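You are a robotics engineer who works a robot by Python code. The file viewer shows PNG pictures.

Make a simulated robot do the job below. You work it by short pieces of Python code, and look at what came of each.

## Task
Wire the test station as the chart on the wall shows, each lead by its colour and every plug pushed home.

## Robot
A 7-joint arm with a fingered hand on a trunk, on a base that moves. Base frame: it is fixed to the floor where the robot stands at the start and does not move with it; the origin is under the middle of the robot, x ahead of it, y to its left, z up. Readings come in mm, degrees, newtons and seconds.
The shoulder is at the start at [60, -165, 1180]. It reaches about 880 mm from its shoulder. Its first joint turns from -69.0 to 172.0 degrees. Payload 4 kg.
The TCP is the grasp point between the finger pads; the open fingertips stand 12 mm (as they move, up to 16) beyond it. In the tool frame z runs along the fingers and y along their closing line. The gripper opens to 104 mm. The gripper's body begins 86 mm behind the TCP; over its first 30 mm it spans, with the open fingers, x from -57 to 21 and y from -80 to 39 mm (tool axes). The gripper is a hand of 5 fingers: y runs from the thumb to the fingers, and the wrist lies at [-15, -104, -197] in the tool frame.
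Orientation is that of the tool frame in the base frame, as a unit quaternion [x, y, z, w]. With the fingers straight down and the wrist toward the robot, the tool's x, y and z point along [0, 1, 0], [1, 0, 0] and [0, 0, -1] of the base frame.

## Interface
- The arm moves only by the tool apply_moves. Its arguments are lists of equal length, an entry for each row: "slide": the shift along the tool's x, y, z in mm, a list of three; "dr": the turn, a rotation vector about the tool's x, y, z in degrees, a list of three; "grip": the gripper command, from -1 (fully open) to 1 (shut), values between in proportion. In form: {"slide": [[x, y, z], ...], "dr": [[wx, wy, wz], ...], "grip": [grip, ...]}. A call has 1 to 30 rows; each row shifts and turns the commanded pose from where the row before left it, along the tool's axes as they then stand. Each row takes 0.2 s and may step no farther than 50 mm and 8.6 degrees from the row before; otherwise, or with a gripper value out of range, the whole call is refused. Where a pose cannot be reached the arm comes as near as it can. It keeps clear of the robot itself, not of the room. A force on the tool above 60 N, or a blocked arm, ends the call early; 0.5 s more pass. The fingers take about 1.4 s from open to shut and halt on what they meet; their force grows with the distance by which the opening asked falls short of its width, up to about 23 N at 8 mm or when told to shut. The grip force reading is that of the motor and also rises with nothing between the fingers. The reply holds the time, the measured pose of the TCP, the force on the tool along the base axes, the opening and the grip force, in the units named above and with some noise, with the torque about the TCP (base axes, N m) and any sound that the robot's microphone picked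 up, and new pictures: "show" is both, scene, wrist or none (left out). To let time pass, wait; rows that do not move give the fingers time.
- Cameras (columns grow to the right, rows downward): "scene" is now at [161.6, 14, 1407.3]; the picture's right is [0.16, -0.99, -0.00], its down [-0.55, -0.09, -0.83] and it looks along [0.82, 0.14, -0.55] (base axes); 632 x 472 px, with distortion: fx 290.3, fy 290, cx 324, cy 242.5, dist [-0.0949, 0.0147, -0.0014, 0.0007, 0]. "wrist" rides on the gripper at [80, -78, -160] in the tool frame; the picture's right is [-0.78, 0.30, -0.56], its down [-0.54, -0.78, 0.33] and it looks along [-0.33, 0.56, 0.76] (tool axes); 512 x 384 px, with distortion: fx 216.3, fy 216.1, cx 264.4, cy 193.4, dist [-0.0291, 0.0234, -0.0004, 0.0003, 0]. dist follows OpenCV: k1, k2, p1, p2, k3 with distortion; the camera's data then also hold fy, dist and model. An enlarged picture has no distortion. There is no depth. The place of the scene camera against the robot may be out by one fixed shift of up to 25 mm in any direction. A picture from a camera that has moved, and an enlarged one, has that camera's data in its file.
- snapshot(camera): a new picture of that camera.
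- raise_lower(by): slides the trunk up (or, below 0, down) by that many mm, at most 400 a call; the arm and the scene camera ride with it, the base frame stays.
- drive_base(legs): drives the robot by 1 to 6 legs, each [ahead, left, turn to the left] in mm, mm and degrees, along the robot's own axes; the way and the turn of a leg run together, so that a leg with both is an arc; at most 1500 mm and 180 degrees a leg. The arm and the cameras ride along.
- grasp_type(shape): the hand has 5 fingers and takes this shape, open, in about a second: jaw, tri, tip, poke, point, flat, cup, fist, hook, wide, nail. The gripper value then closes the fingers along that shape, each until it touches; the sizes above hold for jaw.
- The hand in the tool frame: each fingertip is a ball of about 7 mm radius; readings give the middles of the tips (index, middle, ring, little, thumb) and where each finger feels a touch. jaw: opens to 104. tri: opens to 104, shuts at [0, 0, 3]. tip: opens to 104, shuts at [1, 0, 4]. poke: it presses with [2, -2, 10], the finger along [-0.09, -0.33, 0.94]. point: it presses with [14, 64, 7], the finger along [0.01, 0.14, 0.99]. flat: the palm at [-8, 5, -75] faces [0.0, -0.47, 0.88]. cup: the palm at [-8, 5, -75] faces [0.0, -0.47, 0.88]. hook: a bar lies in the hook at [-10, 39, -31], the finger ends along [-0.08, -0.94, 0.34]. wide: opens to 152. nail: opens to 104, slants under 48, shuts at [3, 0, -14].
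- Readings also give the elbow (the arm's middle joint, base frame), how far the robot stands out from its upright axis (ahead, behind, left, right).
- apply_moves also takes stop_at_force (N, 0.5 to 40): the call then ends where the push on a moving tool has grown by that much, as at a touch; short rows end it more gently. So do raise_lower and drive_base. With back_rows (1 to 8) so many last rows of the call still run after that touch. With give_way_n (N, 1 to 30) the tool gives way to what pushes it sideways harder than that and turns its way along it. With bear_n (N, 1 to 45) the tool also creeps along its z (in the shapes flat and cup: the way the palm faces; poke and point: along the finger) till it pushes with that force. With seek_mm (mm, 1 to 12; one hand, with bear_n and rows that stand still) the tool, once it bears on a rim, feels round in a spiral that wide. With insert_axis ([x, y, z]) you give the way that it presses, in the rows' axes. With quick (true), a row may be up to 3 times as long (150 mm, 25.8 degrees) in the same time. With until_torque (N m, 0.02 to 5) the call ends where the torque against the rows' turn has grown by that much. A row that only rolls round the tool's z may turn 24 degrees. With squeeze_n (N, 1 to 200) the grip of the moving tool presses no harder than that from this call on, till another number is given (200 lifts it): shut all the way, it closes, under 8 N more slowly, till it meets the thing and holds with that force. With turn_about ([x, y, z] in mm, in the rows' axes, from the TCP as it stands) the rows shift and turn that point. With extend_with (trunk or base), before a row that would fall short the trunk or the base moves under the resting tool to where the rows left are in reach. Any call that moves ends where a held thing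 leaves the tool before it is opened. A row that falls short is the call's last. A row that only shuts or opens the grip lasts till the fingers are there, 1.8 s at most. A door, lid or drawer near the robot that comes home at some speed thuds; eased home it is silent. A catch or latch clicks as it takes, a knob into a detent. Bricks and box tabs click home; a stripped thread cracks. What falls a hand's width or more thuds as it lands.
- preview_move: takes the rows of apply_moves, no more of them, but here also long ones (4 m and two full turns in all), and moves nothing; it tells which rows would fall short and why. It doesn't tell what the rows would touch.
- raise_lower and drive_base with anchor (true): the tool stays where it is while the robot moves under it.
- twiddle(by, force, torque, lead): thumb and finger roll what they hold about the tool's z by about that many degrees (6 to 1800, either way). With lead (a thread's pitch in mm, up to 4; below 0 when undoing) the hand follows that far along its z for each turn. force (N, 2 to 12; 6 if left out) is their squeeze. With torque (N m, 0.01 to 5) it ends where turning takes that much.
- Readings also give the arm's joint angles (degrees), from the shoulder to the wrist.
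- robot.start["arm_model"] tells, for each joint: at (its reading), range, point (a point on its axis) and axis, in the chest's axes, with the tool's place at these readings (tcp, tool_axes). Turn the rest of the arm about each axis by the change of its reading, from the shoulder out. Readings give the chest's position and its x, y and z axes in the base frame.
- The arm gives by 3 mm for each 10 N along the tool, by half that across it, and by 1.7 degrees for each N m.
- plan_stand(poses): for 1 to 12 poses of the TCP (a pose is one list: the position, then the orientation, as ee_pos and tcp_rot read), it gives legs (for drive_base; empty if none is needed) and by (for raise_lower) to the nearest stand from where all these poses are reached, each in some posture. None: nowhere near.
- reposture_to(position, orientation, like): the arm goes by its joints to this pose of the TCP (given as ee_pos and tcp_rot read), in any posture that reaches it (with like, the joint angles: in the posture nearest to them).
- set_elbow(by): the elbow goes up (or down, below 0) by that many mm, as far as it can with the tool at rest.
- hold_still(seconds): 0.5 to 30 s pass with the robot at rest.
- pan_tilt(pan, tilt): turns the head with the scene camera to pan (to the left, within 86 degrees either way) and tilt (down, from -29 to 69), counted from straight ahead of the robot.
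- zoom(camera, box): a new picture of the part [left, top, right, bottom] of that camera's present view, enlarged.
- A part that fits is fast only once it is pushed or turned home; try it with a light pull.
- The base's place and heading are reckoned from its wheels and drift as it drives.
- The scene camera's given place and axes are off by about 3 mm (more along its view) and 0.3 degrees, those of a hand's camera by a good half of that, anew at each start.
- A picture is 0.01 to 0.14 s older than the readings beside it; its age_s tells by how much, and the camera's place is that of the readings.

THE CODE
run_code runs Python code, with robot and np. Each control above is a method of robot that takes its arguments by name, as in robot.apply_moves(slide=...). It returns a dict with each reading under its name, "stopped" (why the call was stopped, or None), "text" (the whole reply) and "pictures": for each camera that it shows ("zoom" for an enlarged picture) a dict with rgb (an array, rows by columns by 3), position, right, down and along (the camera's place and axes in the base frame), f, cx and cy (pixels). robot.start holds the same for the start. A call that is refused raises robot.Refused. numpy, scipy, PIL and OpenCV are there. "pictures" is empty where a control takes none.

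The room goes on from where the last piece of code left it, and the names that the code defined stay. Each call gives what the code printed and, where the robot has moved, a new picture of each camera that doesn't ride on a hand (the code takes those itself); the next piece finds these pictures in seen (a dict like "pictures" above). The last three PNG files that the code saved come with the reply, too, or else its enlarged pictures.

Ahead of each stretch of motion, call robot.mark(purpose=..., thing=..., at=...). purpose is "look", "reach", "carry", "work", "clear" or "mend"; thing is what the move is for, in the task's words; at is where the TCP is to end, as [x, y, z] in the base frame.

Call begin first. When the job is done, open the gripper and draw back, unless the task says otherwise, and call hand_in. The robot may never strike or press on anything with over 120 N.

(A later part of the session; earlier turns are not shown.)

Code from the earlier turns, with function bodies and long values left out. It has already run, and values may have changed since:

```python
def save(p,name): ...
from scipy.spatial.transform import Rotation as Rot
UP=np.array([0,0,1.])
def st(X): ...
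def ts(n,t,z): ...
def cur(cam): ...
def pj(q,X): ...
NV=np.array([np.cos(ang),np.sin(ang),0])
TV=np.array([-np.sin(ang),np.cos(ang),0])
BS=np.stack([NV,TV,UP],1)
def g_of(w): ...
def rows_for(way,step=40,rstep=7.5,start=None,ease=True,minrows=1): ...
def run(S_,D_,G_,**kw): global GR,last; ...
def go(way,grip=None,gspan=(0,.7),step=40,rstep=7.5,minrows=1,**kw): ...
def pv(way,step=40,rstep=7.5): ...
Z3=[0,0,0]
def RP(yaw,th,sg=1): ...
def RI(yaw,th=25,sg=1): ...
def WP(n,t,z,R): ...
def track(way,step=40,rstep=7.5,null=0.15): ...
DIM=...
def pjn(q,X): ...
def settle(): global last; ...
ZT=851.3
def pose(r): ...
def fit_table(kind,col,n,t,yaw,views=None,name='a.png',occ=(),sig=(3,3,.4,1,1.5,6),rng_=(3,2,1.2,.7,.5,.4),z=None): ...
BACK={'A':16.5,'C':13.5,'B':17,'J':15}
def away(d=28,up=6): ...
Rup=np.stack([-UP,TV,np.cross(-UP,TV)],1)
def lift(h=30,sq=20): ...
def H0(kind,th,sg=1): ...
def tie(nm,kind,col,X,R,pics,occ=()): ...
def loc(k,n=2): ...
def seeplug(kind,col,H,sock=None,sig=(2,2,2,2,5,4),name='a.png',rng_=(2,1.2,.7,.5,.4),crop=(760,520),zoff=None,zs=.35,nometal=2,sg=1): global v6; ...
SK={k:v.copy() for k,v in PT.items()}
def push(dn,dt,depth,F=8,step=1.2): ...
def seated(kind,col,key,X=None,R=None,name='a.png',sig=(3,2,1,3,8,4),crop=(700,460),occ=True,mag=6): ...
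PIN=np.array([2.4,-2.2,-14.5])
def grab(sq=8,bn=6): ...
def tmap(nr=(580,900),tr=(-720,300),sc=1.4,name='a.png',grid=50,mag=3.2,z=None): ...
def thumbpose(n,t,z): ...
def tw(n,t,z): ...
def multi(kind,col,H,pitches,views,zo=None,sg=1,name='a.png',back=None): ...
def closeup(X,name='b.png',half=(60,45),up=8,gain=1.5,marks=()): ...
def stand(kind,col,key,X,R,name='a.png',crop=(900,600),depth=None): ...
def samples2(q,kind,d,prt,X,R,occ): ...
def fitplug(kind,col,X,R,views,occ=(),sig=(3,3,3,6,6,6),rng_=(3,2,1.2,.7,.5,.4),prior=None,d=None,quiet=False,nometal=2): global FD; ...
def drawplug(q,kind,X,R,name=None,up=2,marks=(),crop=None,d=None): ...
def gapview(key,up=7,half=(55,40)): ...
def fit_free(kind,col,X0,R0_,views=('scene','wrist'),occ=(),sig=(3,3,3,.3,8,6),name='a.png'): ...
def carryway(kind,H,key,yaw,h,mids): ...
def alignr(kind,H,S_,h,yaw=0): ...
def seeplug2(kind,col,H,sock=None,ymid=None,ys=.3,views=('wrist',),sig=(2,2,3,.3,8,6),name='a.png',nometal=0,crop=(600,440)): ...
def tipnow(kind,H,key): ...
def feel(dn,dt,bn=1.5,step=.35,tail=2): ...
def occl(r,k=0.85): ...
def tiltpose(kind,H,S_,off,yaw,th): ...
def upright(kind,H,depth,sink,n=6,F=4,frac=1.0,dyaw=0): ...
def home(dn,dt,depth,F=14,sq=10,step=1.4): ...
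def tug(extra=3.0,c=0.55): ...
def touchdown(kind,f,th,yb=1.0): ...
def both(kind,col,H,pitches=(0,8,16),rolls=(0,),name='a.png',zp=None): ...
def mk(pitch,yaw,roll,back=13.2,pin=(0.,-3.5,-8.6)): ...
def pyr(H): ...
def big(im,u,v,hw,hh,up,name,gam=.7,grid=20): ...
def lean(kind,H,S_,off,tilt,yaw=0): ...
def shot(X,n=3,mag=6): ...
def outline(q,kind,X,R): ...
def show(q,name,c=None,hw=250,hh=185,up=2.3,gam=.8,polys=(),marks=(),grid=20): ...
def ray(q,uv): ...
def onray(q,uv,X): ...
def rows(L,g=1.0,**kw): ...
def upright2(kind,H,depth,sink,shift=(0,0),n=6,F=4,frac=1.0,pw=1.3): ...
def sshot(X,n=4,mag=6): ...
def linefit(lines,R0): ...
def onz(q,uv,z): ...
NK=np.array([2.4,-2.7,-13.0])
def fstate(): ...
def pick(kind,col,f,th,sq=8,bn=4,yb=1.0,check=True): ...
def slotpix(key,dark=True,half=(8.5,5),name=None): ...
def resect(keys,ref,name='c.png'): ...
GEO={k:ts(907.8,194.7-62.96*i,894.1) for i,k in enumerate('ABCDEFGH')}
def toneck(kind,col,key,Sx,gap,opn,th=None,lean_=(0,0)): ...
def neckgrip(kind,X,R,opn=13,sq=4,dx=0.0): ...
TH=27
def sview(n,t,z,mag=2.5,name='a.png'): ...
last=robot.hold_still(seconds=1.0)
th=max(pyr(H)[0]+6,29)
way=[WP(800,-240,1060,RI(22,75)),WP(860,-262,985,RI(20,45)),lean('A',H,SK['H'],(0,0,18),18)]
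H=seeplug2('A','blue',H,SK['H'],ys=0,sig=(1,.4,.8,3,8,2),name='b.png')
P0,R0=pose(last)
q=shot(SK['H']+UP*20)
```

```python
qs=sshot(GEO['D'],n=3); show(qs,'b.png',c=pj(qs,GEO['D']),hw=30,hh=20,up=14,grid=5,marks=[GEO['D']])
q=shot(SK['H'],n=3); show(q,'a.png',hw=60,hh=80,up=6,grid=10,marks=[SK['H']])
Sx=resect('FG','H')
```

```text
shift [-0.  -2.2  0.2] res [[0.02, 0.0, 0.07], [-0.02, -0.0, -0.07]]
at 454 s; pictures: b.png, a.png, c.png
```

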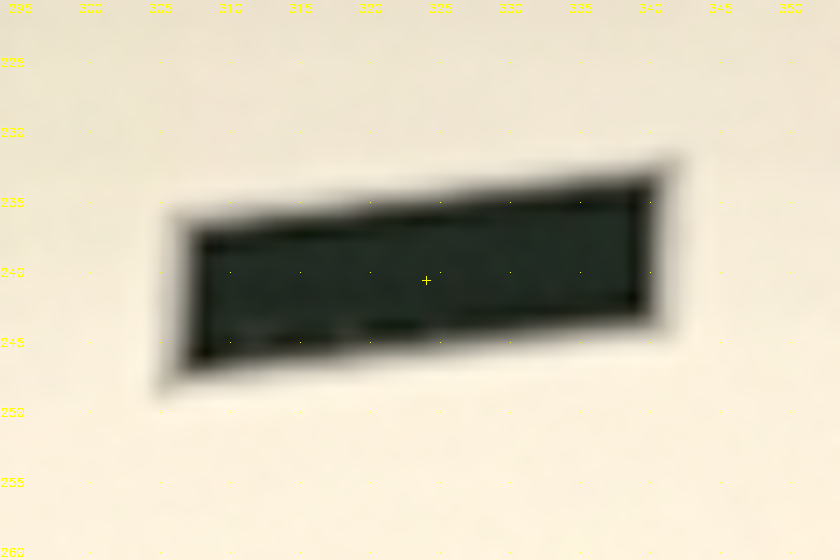

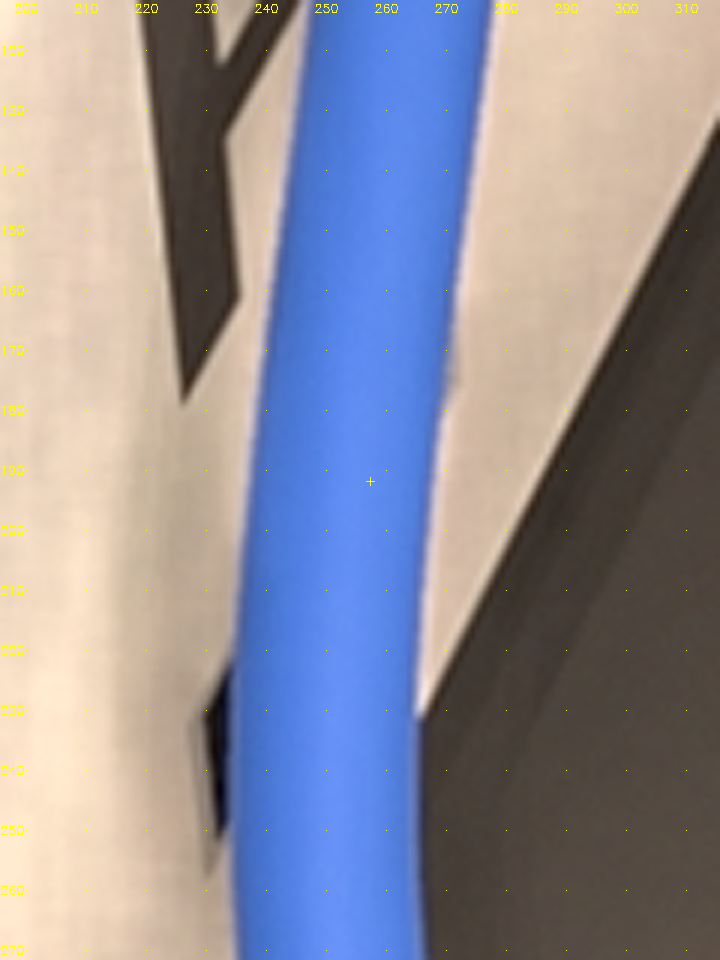

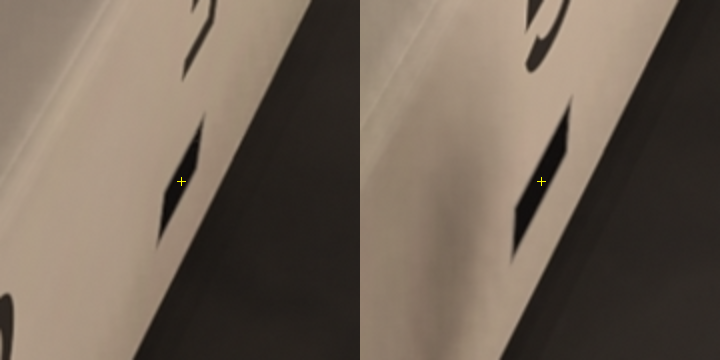

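```python
cs=[st(onz(qs,uv,894.1)-GEO['D']) for uv in [(307,236.6),(340.8,232.8),(340,243.5),(306.3,247.5)]]; print(np.round(cs,2))
hl=(cs[0][1]-cs[1][1]+cs[3][1]-cs[2][1])/4; hd=(cs[0][0]+cs[1][0]-cs[2][0]-cs[3][0])/4; print(hl,hd)
print(pjn(q,np.array([Sx-TV*hl-NV*hd,Sx-TV*hl+NV*hd])),'seen (229.7,230) (232,252.5)')
```

```text
[[ 3.   6.8  0. ]
 [ 3.1 -6.5  0. ]
 [-2.5 -6.4  0. ]
 [-2.7  6.8  0. ]]
6.65790699982283 2.8269206693501396
[[228.  232.3]
 [230.5 253.7]] seen (229.7,230) (232,252.5)
at 454 s; pictures: none, as the robot has not moved
```

```python
def solve(obs):
    A=[];b=[]
    for q_,uv,G in obs:
        c,d=ray(q_,uv); M=np.eye(3)-np.outer(d,d); A.append(M); b.append(M@(c-G))
    x=np.linalg.lstsq(np.vstack(A),np.concatenate(b),rcond=None)[0]; res=np.vstack(A)@x-np.concatenate(b)
    print('shift',st(x),'res',np.round(res.reshape(-1,3)@BS,2).tolist()); return x
ob=[(*slotpix(k)[:2],GEO[k]) for k in 'FG']+[(q,(230.85,241.2),GEO['H']-TV*hl)]
Sx=GEO['H']+solve(ob)
robot.mark(purpose='work',thing='blue big plug into Charger H',at=(SK['H']+UP*22).tolist())
r=go([lean('A',H,Sx,(0.0,0,2.5),8)],step=7,minrows=3); settle(); fstate()
H=seeplug2('A','blue',H,Sx,ys=0,sig=(1,.3,.6,2,6,2),name='b.png'); print(pyr(H))
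q=shot(SK['H']+UP*3); show(q,'a.png',hw=130,hh=100,up=4.3,marks=[Sx],grid=10)
```

```text
shift [ 0.5 -1.6  0.1] res [[0.07, -0.03, 0.08], [-0.07, 0.06, -0.03], [0.0, -0.03, -0.05]]
t 454.6 tcp [ 923.6 -241.7  917.1] F [0.  0.1 1.2] w 10.2 ff 4.1 q [19, 61, -42, 113, 25, -20, -38] stopped None
   | touch: [[3.0, 7.5, -12.7], -, -, -, [2.6, -9.0, -14.2]]
   | joints allow a turn about the tool's z of: [90.0, -220.0]
   rows 3 err [ 0.2  2.3 -1.3] [ 0.  -0.1  0.3]
['mean force: [-0.61, 0.13, -0.38]'] touch [[3.4, 6.6, -12.6], [2.9, -8.8, -14.2]] tips [2.7, 11.9, -13.3] [2.9, -15.2, -14.3] w 10.2 ff 4.2
fit d [-0.2  0.1  0.3  0.2  1.  -0.6] n 98 med 0.25 px
in tool [17.7 -3.5 -5.8] at pinch [  3.2  -3.5 -10.9] axis [54.1 -0.  18.8] tip in tool [26.1 -3.5 -2.9] | tip [ 908.6 -245.2  895.7] axis n,t deg [-8.9 -0.6] ('tip-socket', array([0.4, 2.4, 1.6]))
[19.2 -0.   0.3]
at 455 s; pictures: scene, b.png, a.png
```

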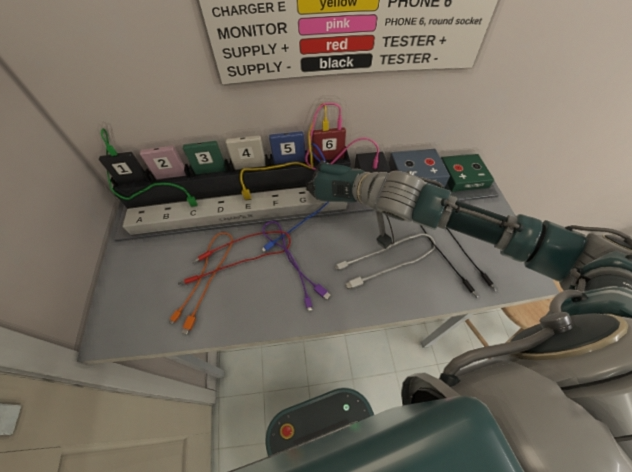

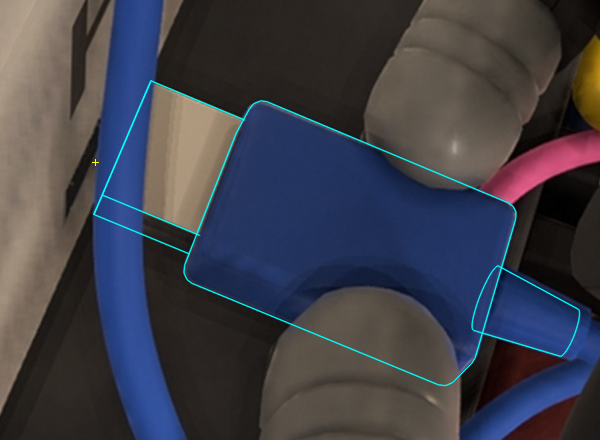

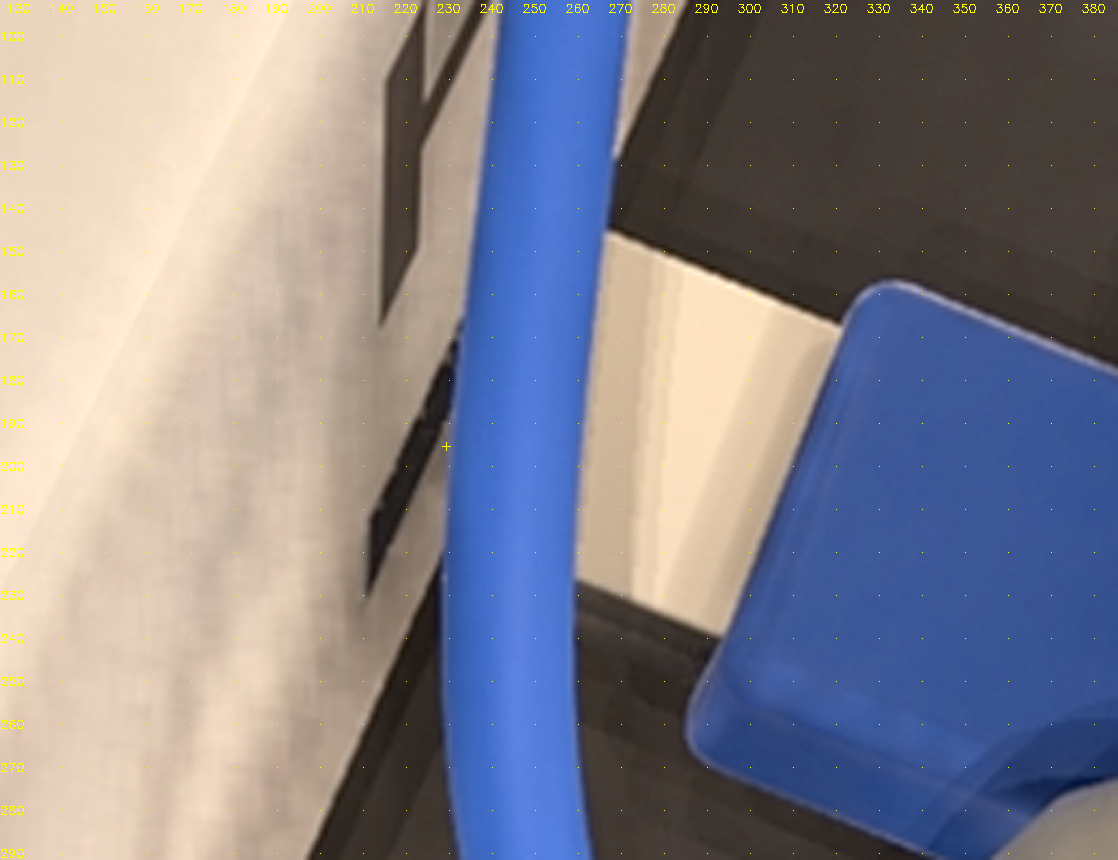

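```python
ob=[(*slotpix(k)[:2],GEO[k]) for k in 'FG']+[(q,(211.3,221.5),GEO['H']-TV*hl)]
Sx=GEO['H']+solve(ob); P0,R0=pose(last); d=st(P0+R0@(H[0]+H[1][:,0]*8.9)-Sx); print('tip-slot',d)
qe=shot(GEO['E']+UP*3,n=3); show(qe,'a.png',c=pj(qe,GEO['E']+UP*5),hw=60,hh=50,up=8,grid=0)
```

```text
shift [ 0.4  0.4 -0.7] res [[0.03, -0.02, -0.01], [-0.05, 0.04, -0.04], [0.02, -0.02, 0.05]]
tip-slot [0.4 0.4 2.3]
at 455 s; pictures: a.png
```

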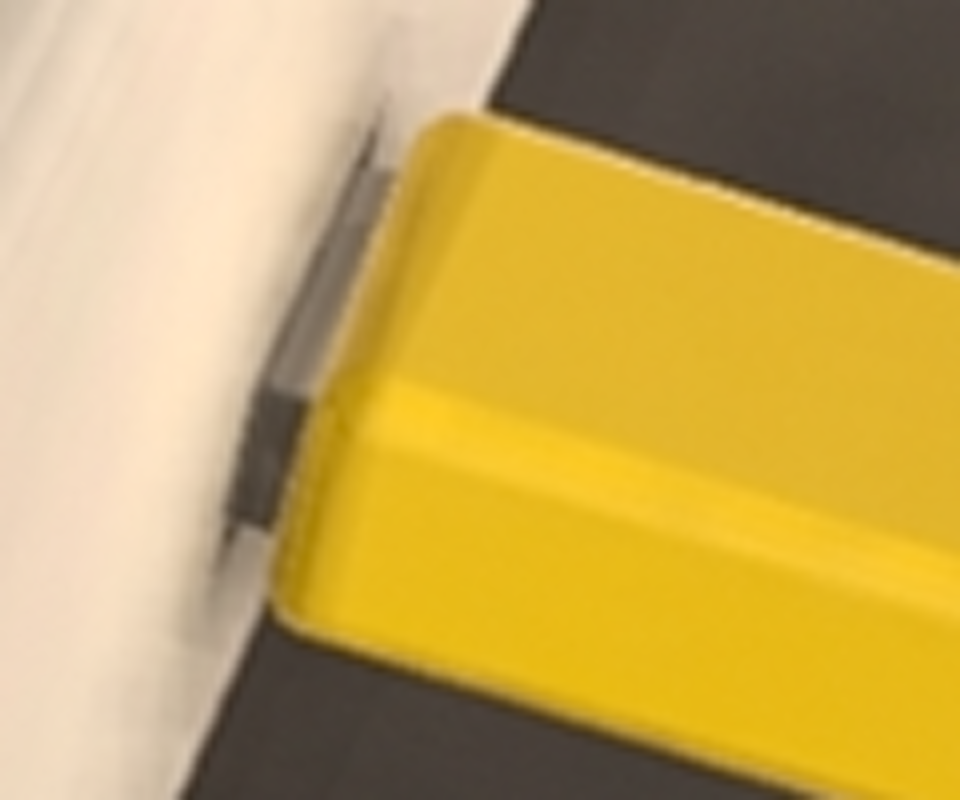

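```python
r=upright2('A',H,0,8.0,shift=(-0.4,-0.4),n=8,F=5,pw=1.3); settle(); fstate()
H=seeplug2('A','blue',H,None,ys=0,sig=(3,.3,.6,2,6,2),name='b.png',nometal=99); print(pyr(H))
Sx=resect('FG','H'); P0,R0=pose(last); print('front-slot',st(P0+R0@H[0]-Sx))
```

```text
turn [ 0.6 -8.9 -0.1]
t 457.6 tcp [ 917.9 -242.1  914. ] F [-0.8  0.5  4.6] w 10.5 ff 9.0 q [7, 55, -31, 112, 10, -14, -38] stopped None
   | touch: [[1.4, 6.8, -11.1], -, -, -, [0.0, -8.8, -11.2]]
   | joints allow a turn about the tool's z of: [100.0, -200.0]
['mean force: [-0.74, 0.18, 4.37]'] touch [[1.8, 8.0, -11.8], [1.0, -7.9, -12.2]] tips [3.4, 12.7, -12.6] [1.7, -13.8, -15.1] w 10.5 ff 9.1
fit d [-1.2 -0.3  0.3  1.1  0.1 -3.8] n 56 med 0.29 px
in tool [16.5 -3.8 -6. ] at pinch [  1.4  -2.7 -11.2] axis [54.  -3.9 18.7] tip in tool [24.9 -4.4 -3.1] | tip [ 907.  -246.2  891.7] axis n,t deg [ 0.1 -3.9] 
[19.1 -3.9  1.3]
shift [-0.8 -0.5  1.6] res [[-0.01, 0.0, 0.22], [0.01, -0.0, -0.22]]
front-slot [-0.   0.9  4.9]
at 458 s; pictures: scene, b.png, c.png
```

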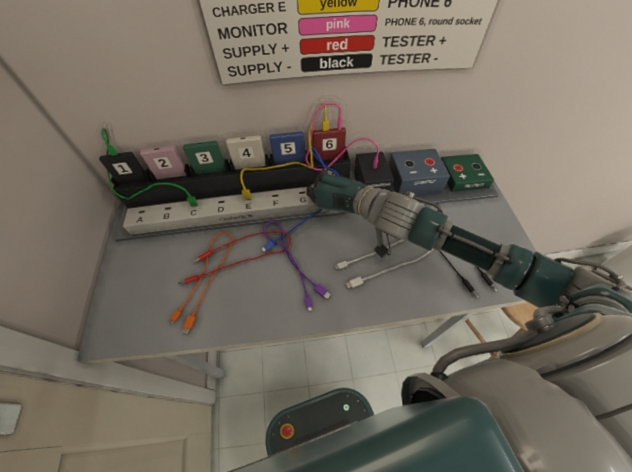

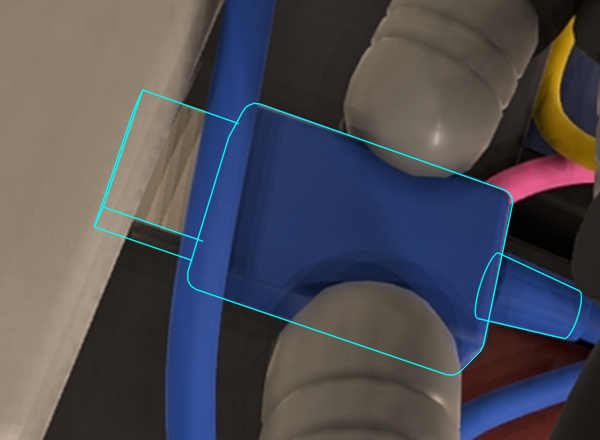

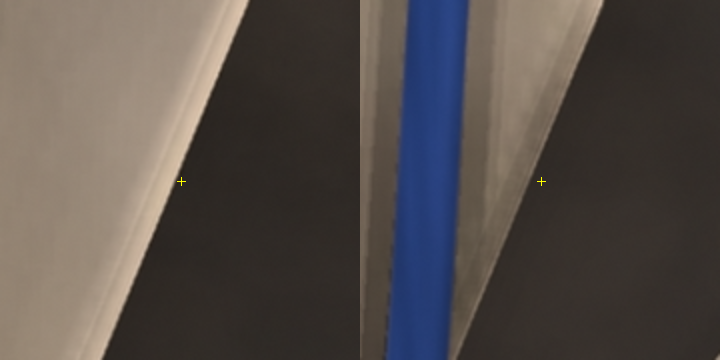

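```python
def toneck2(kind,col,key,H,opn,dth=0,extra=2.5):
    P0,R0=pose(last); X,R=P0+R0@H[0],R0@H[1]; tipW=X+R[:,0]*DIM[kind]['l']
    nk=tipW+UP*(DIM[kind]['l']+DIM[kind]['L']+6.3+extra); Rn=Rot.from_rotvec(TV*np.radians(dth)).as_matrix()@R0
    w=(nk-Rn@NK,Rn); robot.mark(purpose='reach',thing='neck of %s plug in %s'%(col,key),at=w[0].tolist())
    S_,D_,_,_=rows_for([w],step=10,rstep=5); n=len(S_)
    run([Z3]+list(S_),[Z3]+list(D_),[g_of(opn)]*(n+1)); settle(); return X,R
X,R=toneck2('A','blue','H',H,20,dth=2)
SK['H']=resect('FG','H'); X,R=stand('A','blue','H',X,R)
```

```text
t 460.7 tcp [ 921.5 -244.9  930.4] F [ 1.   0.1 -0.2] w 20.5 ff 0.1 q [11, 58, -33, 114, 15, -17, -36] stopped None
   | joints allow a turn about the tool's z of: [90.0, -200.0]
shift [ 0.7  0.2 -0.2] res [[0.0, 0.0, 0.0], [-0.0, -0.0, -0.0]]
fit d [ 0.2  0.4  1.1 -1.2 -2.5 -0.5] n 111 med 0.39 px
H front-socket [-0.4  0.6  6.5] axis n,t deg [ 2.6 -4.4] | neck-socket [-1.8  3.1 38.3] neck-pin [-0.5  4.4 -1.3] in tool [1.4 4.4 0.1]
at 461 s; pictures: scene, c.png, a.png
```

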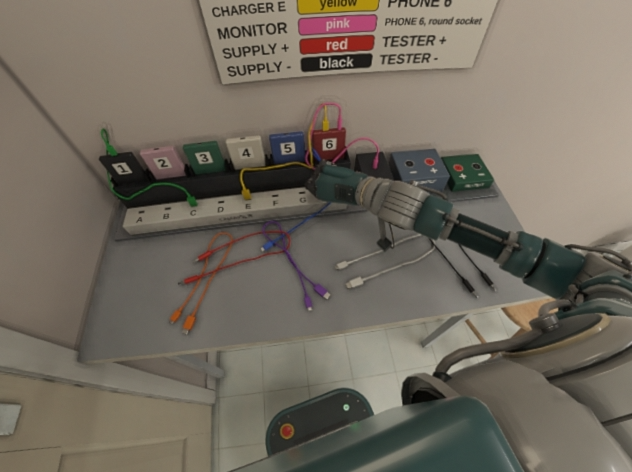

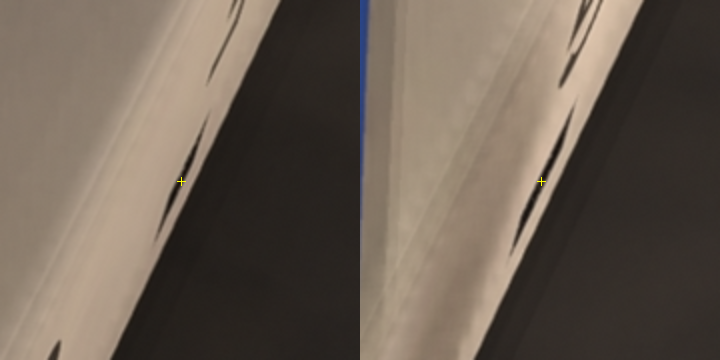

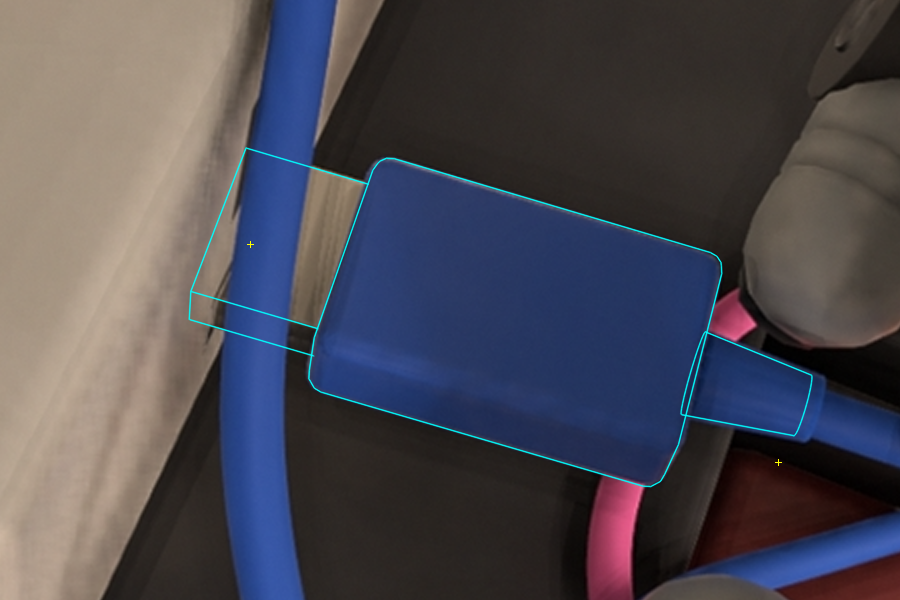

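```python
neckgrip('A',X,R,dx=-2.6)
SK['H']=resect('FG','H'); X,R=stand('A','blue','H',X,R)
```

```text
shift in tool [-1.2  4.9 -1.4]
t 462.8 tcp [ 921.8 -239.5  930.9] F [0.  0.  1.5] w 2.1 ff 3.9 q [11, 58, -33, 114, 15, -18, -36] stopped None
   | touch: [[4.4, 0.4, -13.3], -, -, -, [3.3, -4.8, -13.9]]
   | joints allow a turn about the tool's z of: [90.0, -200.0]
['mean force: [-0.13, 0.45, 0.59]'] touch [[3.4, -0.4, -13.0], [2.9, -4.3, -14.6]] tips [4.1, 6.3, -13.4] [3.4, -11.9, -15.5] w 1.2 ff 3.8
shift [-2.  -3.   0.4] res [[0.09, 0.06, 1.34], [-0.09, -0.06, -1.34]]
fit d [ 0.8 -1.4 -2.8  3.8  7.4 -0.4] n 92 med 0.33 px
H front-socket [-0.4  2.4  5.1] axis n,t deg [-4.8 -4.6] | neck-socket [ 2.3  5.  36.8] neck-pin [ 0.6 -2.2 -2.6] in tool [ 2.2 -2.3  1.5]
at 463 s; pictures: scene, c.png, a.png
```

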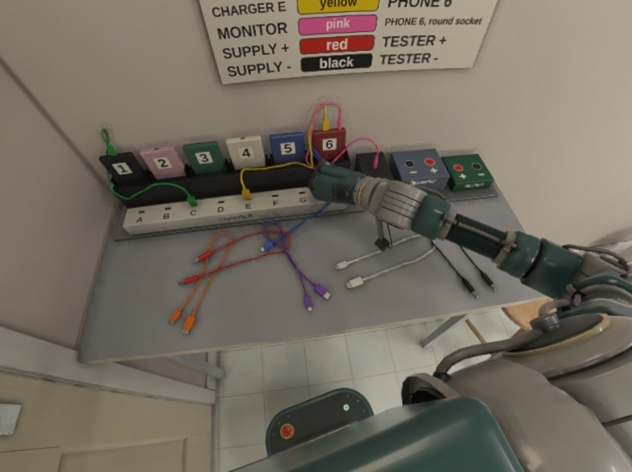

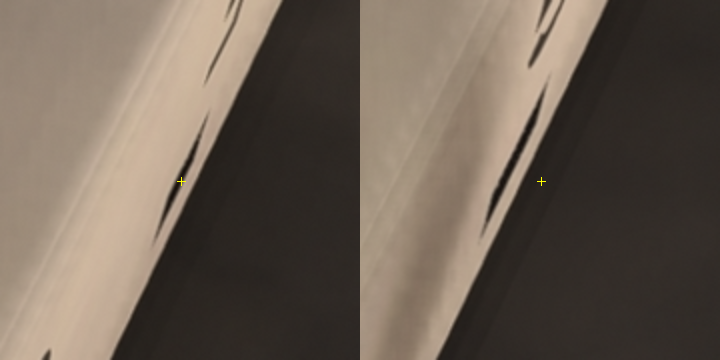

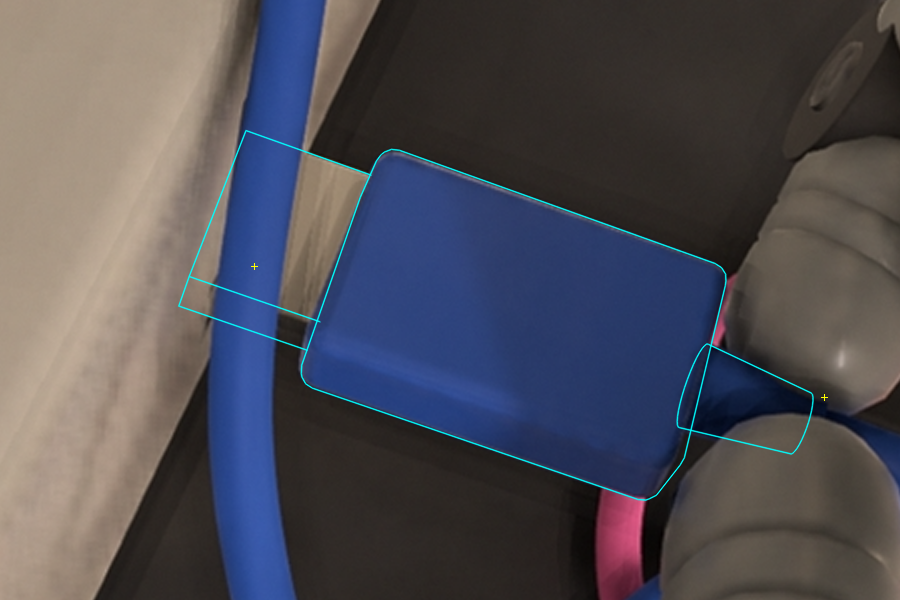

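```python
print(DIM,NK,PIN,BACK)
print({k:np.round(st(v),1).tolist() for k,v in SK.items()})
print({k:np.round(st(v),1).tolist() for k,v in GEO.items()})
q=shot(GEO['H']+UP*15,mag=4); show(q,'a.png',hw=250,hh=185,grid=0,marks=[GEO['H']])
q2=sshot(GEO['H']+UP*15,mag=5); show(q2,'b.png',hw=250,hh=185,grid=0,marks=[GEO['H']])
```

```text
{'A': {'L': 25.6, 'W': 15.95, 'H': 7.7, 'l': 8.9, 'w': 11.7, 'h': 4.4}, 'C': {'L': 21.7, 'W': 12.4, 'H': 6.5, 'l': 6.4, 'w': 8.0, 'h': 2.2}, 'B': {'L': 27.6, 'W': 10.62, 'H': 10.62, 'l': 15.54, 'w': 3.23, 'h': 3.23}, 'J': {'L': 23.73, 'W': 8.91, 'H': 8.91, 'l': 13.9, 'w': 3.5, 'h': 3.5}} [  2.4  -2.7 -13. ] [  2.4  -2.2 -14.5] {'A': 16.5, 'C': 13.5, 'B': 17, 'J': 13}
{'A': [907.8, 194.6, 894.4], 'B': [907.8, 131.8, 894.2], 'C': [907.2, 69.3, 893.8], 'D': [907.8, 6.0, 894.1], 'E': [907.8, -57.0, 894.0], 'F': [907.9, -120.1, 893.9], 'G': [907.5, -183.2, 894.8], 'H': [905.8, -249.0, 894.5], 'M': [934.3, -360.8, 924.6], 'P1': [969.3, 204.8, 1015.4], 'P2': [969.6, 112.9, 1015.1], 'P3': [969.8, 20.9, 1015.0], 'P4': [970.0, -71.0, 1015.0], 'P5': [969.6, -163.2, 1015.3], 'P6': [970.6, -247.1, 1015.4], 'P6r': [970.2, -277.5, 1015.6], 'S+': [941.8, -501.3, 920.1], 'S-': [941.5, -449.0, 920.6], 'T+': [941.5, -589.1, 890.4], 'T-': [941.2, -640.9, 890.6], 'bkt': [617.9, -557.0, 856.7], 'h1': [615.5, -623.7, 905.4], 'h2': [614.6, -635.2, 905.6], 't1': [718.5, -179.1, 875.9], 'yat': [616.2, -628.5, 856.6], 'yct': [623.1, -580.9, 854.3], 'yct2': [623.3, -575.3, 853.7]}
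{'A': [907.8, 194.7, 894.1], 'B': [907.8, 131.7, 894.1], 'C': [907.8, 68.8, 894.1], 'D': [907.8, 5.8, 894.1], 'E': [907.8, -57.1, 894.1], 'F': [907.8, -120.1, 894.1], 'G': [907.8, -183.1, 894.1], 'H': [907.8, -246.0, 894.1]}
at 463 s; pictures: a.png, b.png
```

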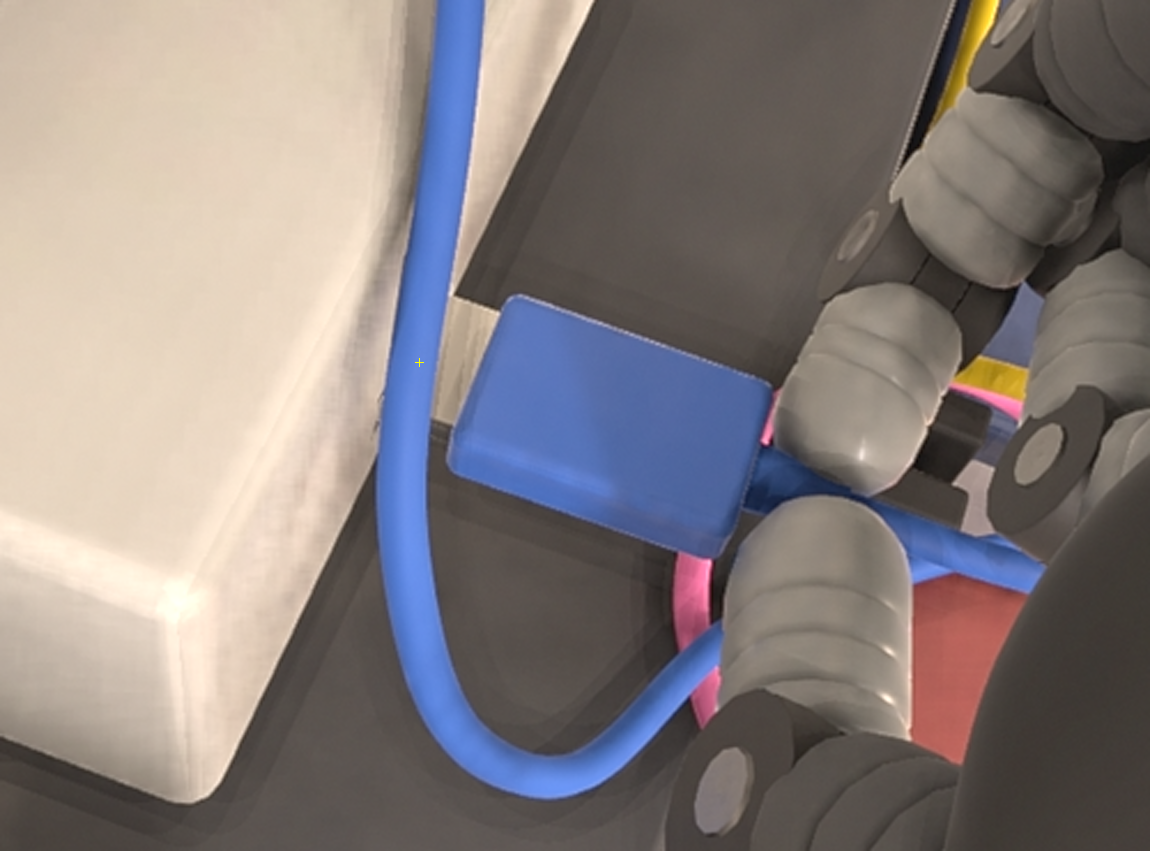

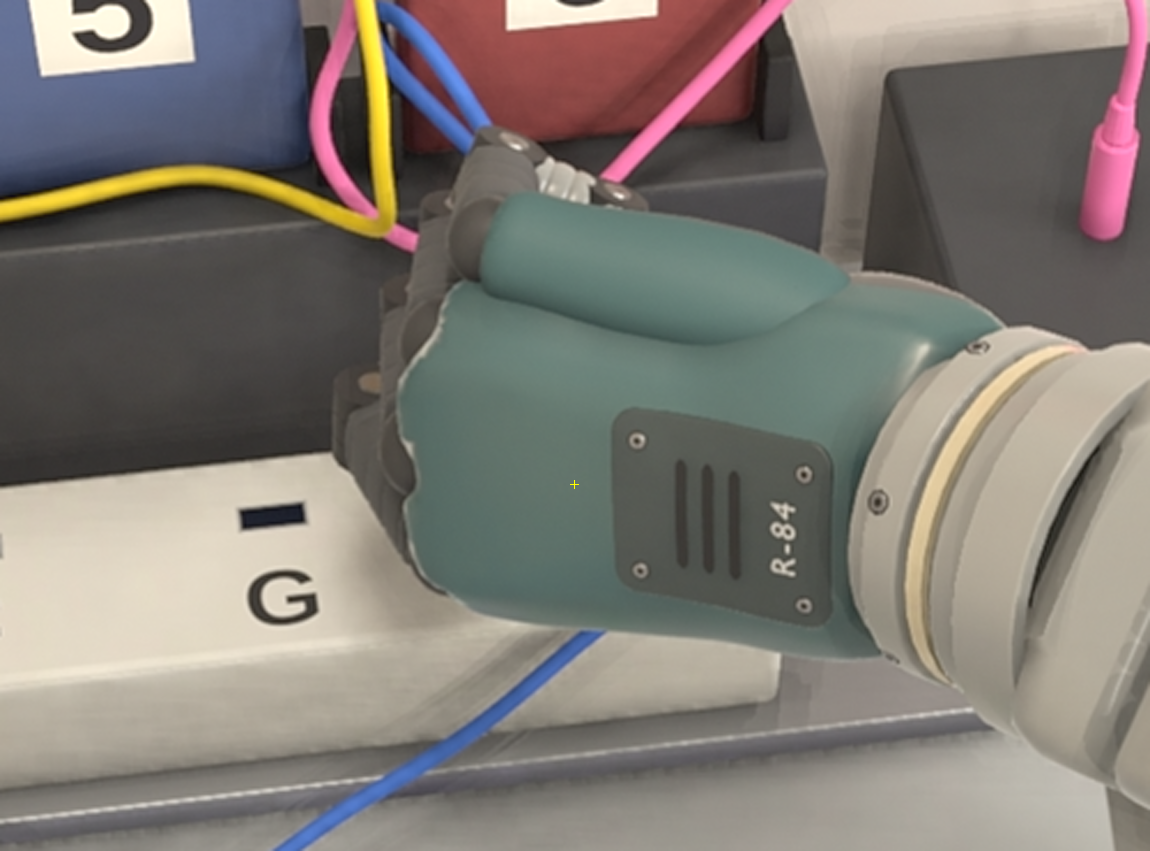

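```python
SK['H']=GEO['H']+BS@np.array([.7,.2,-.2])
Xb,Rb=stand('A','blue','H',SK['H']+UP*6.5,Rup)
Xb,Rb=stand('A','blue','H',Xb,Rb)
P0,R0=pose(last); print(st(P0))
pv([(P0-UP*19,R0)])
```

```text
fit d [ 0.9  0.5 -0.3 -0.5 -1.1 -1.9] n 97 med 0.20 px
H front-socket [-0.3  0.5  5.6] axis n,t deg [ 1.1 -1.9] | neck-socket [-0.9  1.5 37.4] neck-pin [ 0.2 -2.5 -2.5] in tool [ 2.3 -2.5  1.1]
fit d [ 0.  -0.  -0.  -0.4 -0.   0.1] n 97 med 0.24 px
H front-socket [-0.3  0.5  5.6] axis n,t deg [ 1.1 -1.8] | neck-socket [-0.9  1.5 37.4] neck-pin [ 0.1 -2.5 -2.5] in tool [ 2.3 -2.5  1. ]
[ 921.8 -239.6  930.9]
1 rows: every row is in reach
fingertips at the last pose, as now bent (base frame): [[937.0, 28.0, 915.0], [908.0, 10.0, 941.0], [908.0, 7.0, 959.0], [907.0, 6.0, 971.0], [940.0, 12.0, 917.0]]
at 463 s; pictures: scene, a.png
```

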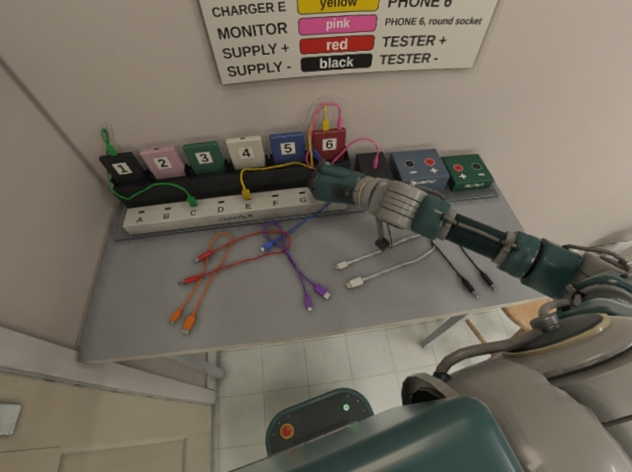

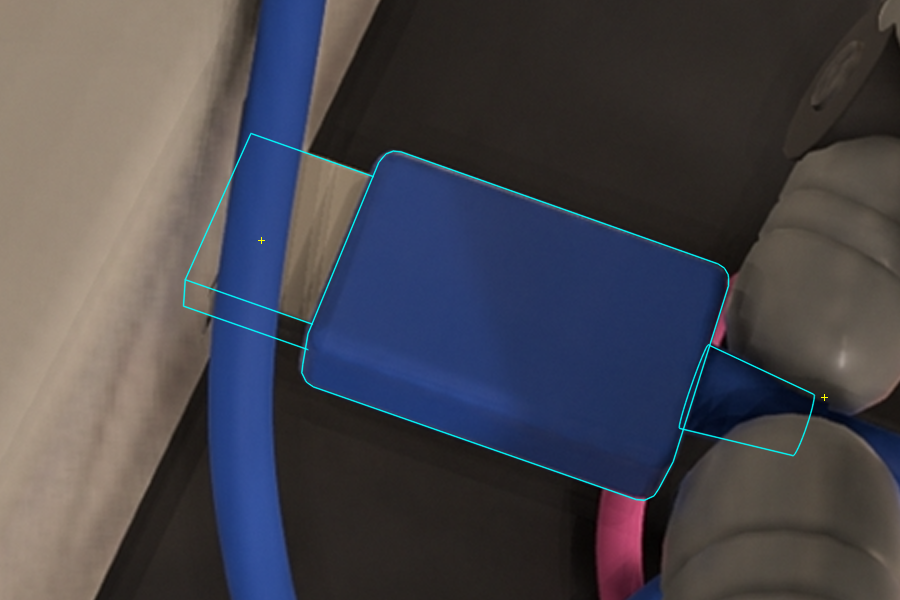

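```python
robot.mark(purpose='work',thing='press blue big plug home in charger H',at=(P0-UP*14).tolist())
home(.6,-1.2,18,F=15,sq=7); settle(); fstate()
Xb,Rb=seated('A','blue','H')
```

```text
t 466.6 tcp [ 922.1 -240.2  925.6] F [-0.4 -0.3  2.9] w 0.7 ff 7.1 q [11, 57, -34, 113, 14, -17, -37] stopped stopped in row 14: the force on the tool changed by as much as was asked; the commanded pose now lies on the row's line, as far along as the tool got
   | touch: [[4.8, 1.1, -13.4], -, -, -, [2.7, -4.8, -13.9]]
   | joints allow a turn about the tool's z of: [90.0, -200.0]
   | heard: snap
   | stopped in row 14: the force on the tool changed by as much as was asked; the commanded pose now lies on the row's line, as far along as the tool got
['mean force: [0.06, 0.29, 2.96]'] touch [[5.0, 1.4, -13.6], [2.1, -4.7, -14.0]] tips [5.0, 4.7, -13.9] [1.8, -10.3, -16.5] w 0.6 ff 7.3
fit d [ 1.8 -1.8 -1.2  0.   0.6 -2.7] n 75 med 0.19 px
H front-socket [-1.2 -1.8 -0.6] axis n,t deg [-0.6 -2.7]
at 467 s; pictures: scene, a.png
```

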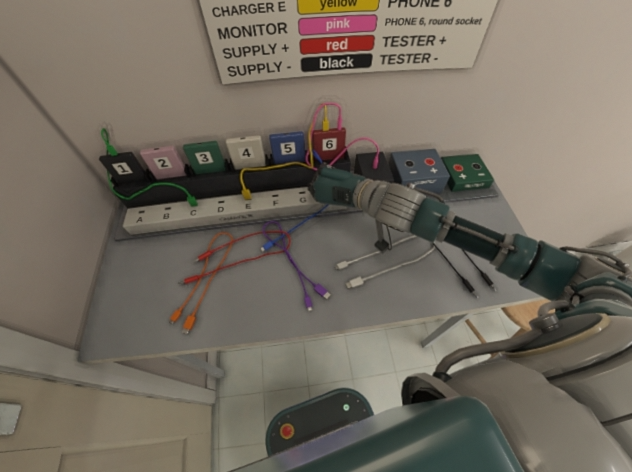

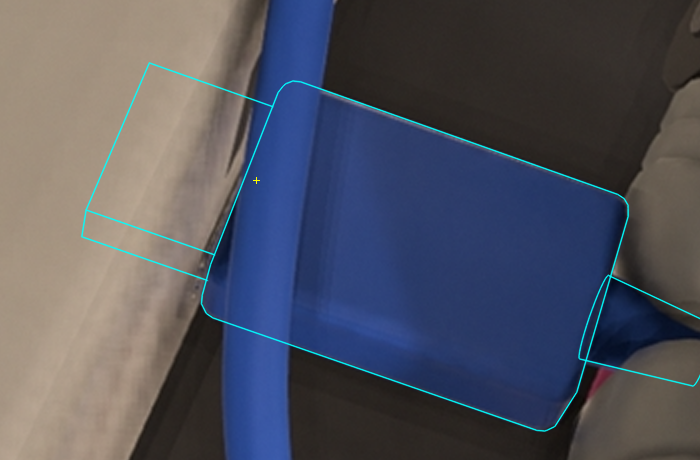

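```python
robot.mark(purpose='work',thing='light pull on blue plug in H',at=(pose(last)[0]+UP*3).tolist())
rows([(0,0,1.0)]*4,stop_at_force=6.5,squeeze_n=7); settle(); fstate()
Xb,Rb=seated('A','blue','H')
```

```text
t 468.8 tcp [ 920.9 -240.9  928.2] F [ 0.2 -0.9  0.2] w 0.3 ff 6.9 q [11, 57, -33, 114, 14, -17, -36] stopped None
   | touch: [[5.4, -0.6, -12.8], -, -, -, [3.7, -5.3, -14.1]]
   | joints allow a turn about the tool's z of: [90.0, -200.0]
['mean force: [-0.22, -0.13, 0.37]'] touch [[3.8, -0.5, -13.2], [4.1, -4.5, -13.0]] tips [5.0, 4.7, -13.9] [2.6, -10.5, -15.0] w 0.0 ff 2.8
fit d [ 0.2 -0.8 -1.8 -0.4  0.5 -1.6] n 91 med 0.21 px
H front-socket [-1.8 -0.8  1. ] axis n,t deg [-0.5 -1.6]
at 469 s; pictures: scene, a.png
```

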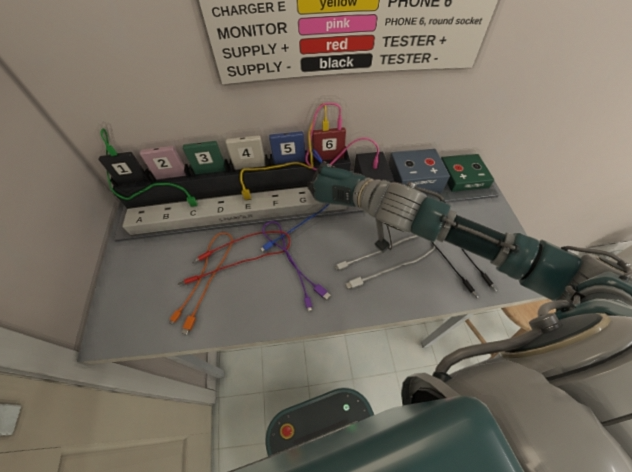

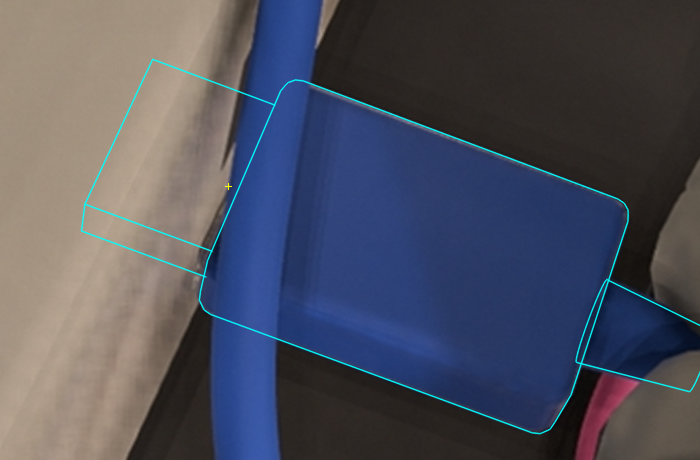

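```python
tmap(nr=(590,900),tr=(-300,200),sc=2.4,name='a.png',mag=4.5)
q=sshot(ts(800,-90,ZT+5),mag=6); show(q,'b.png',hw=300,hh=225,up=1.9,grid=0)
```

```text
at 469 s; pictures: a.png, b.png
```

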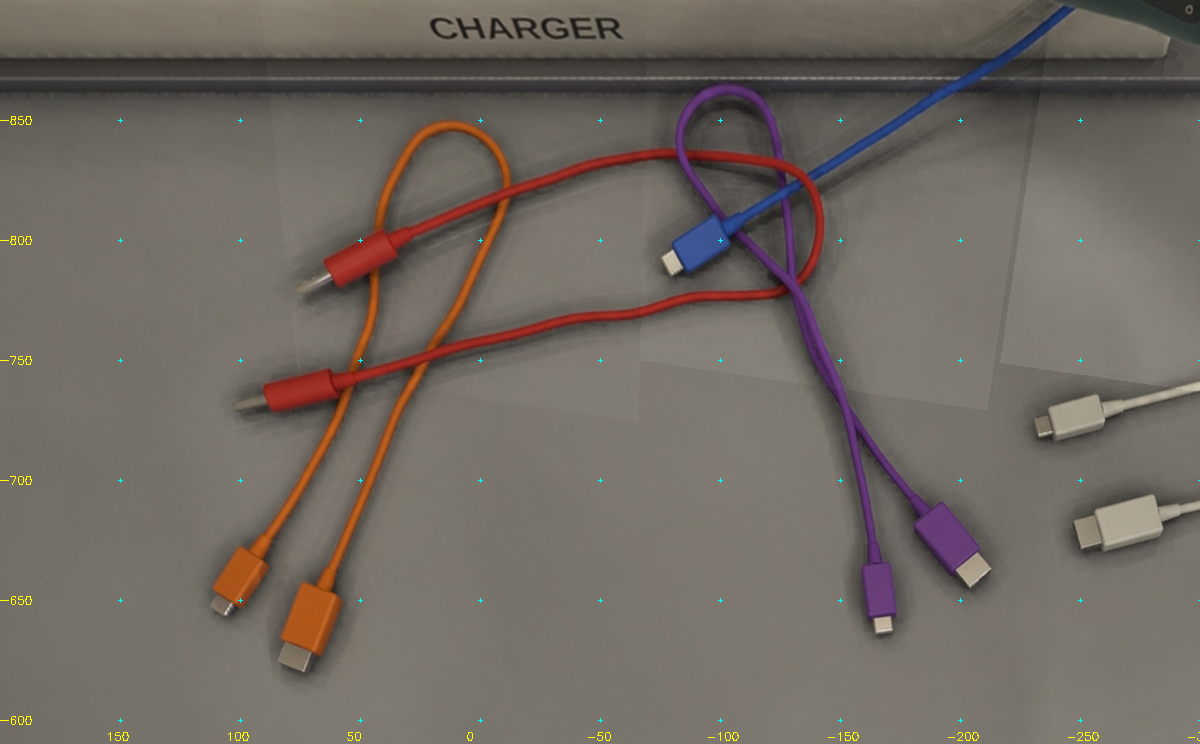

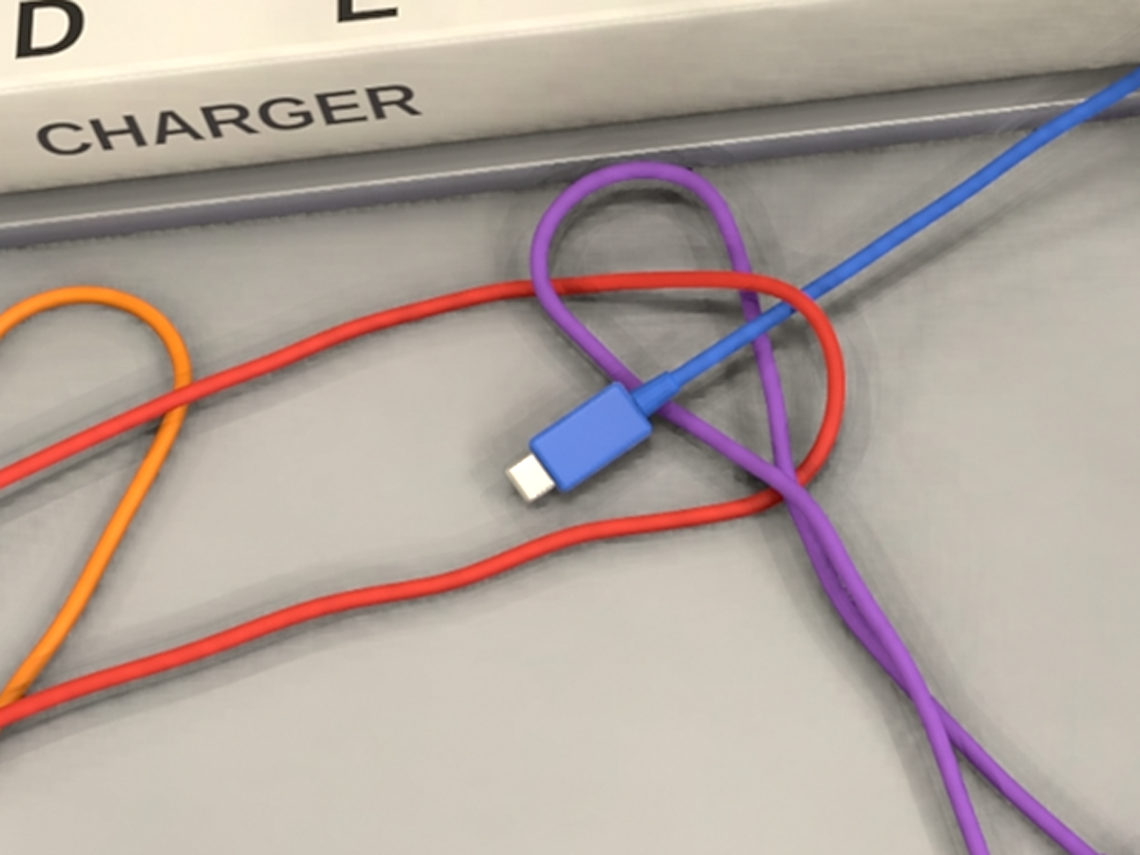

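```python
fb=fit_table('C','blue',793,-83,122,name='a.png',sig=(3,3,1.5,6,8,6),z=ZT+4)
fp=fit_table('C','purple',643,-167,183,name='b.png')
fpA=fit_table('A','purple',667,-201,218,name='c.png')
```

```text
fit d [ 0.1  0.3 -0.9  6.8  4.3 -1.7] n 130 med 0.25 px
blue C [792.7 -83.  854.4] yaw 120.6 pitch -4.4 roll 6.7
fit d [-0.1  0.8 -0.2  1.6 -1.   4.8] n 135 med 0.74 px
purple C [ 643.2 -167.8  854.4] yaw 187.8 pitch 1.0 roll 1.5
fit d [ 2.4  0.3 -0.1  0.3  0.8  1.8] n 174 med 0.28 px
purple A [ 665.3 -202.7  855. ] yaw 219.8 pitch -0.8 roll 0.3
at 469 s; pictures: a.png, b.png, c.png
```

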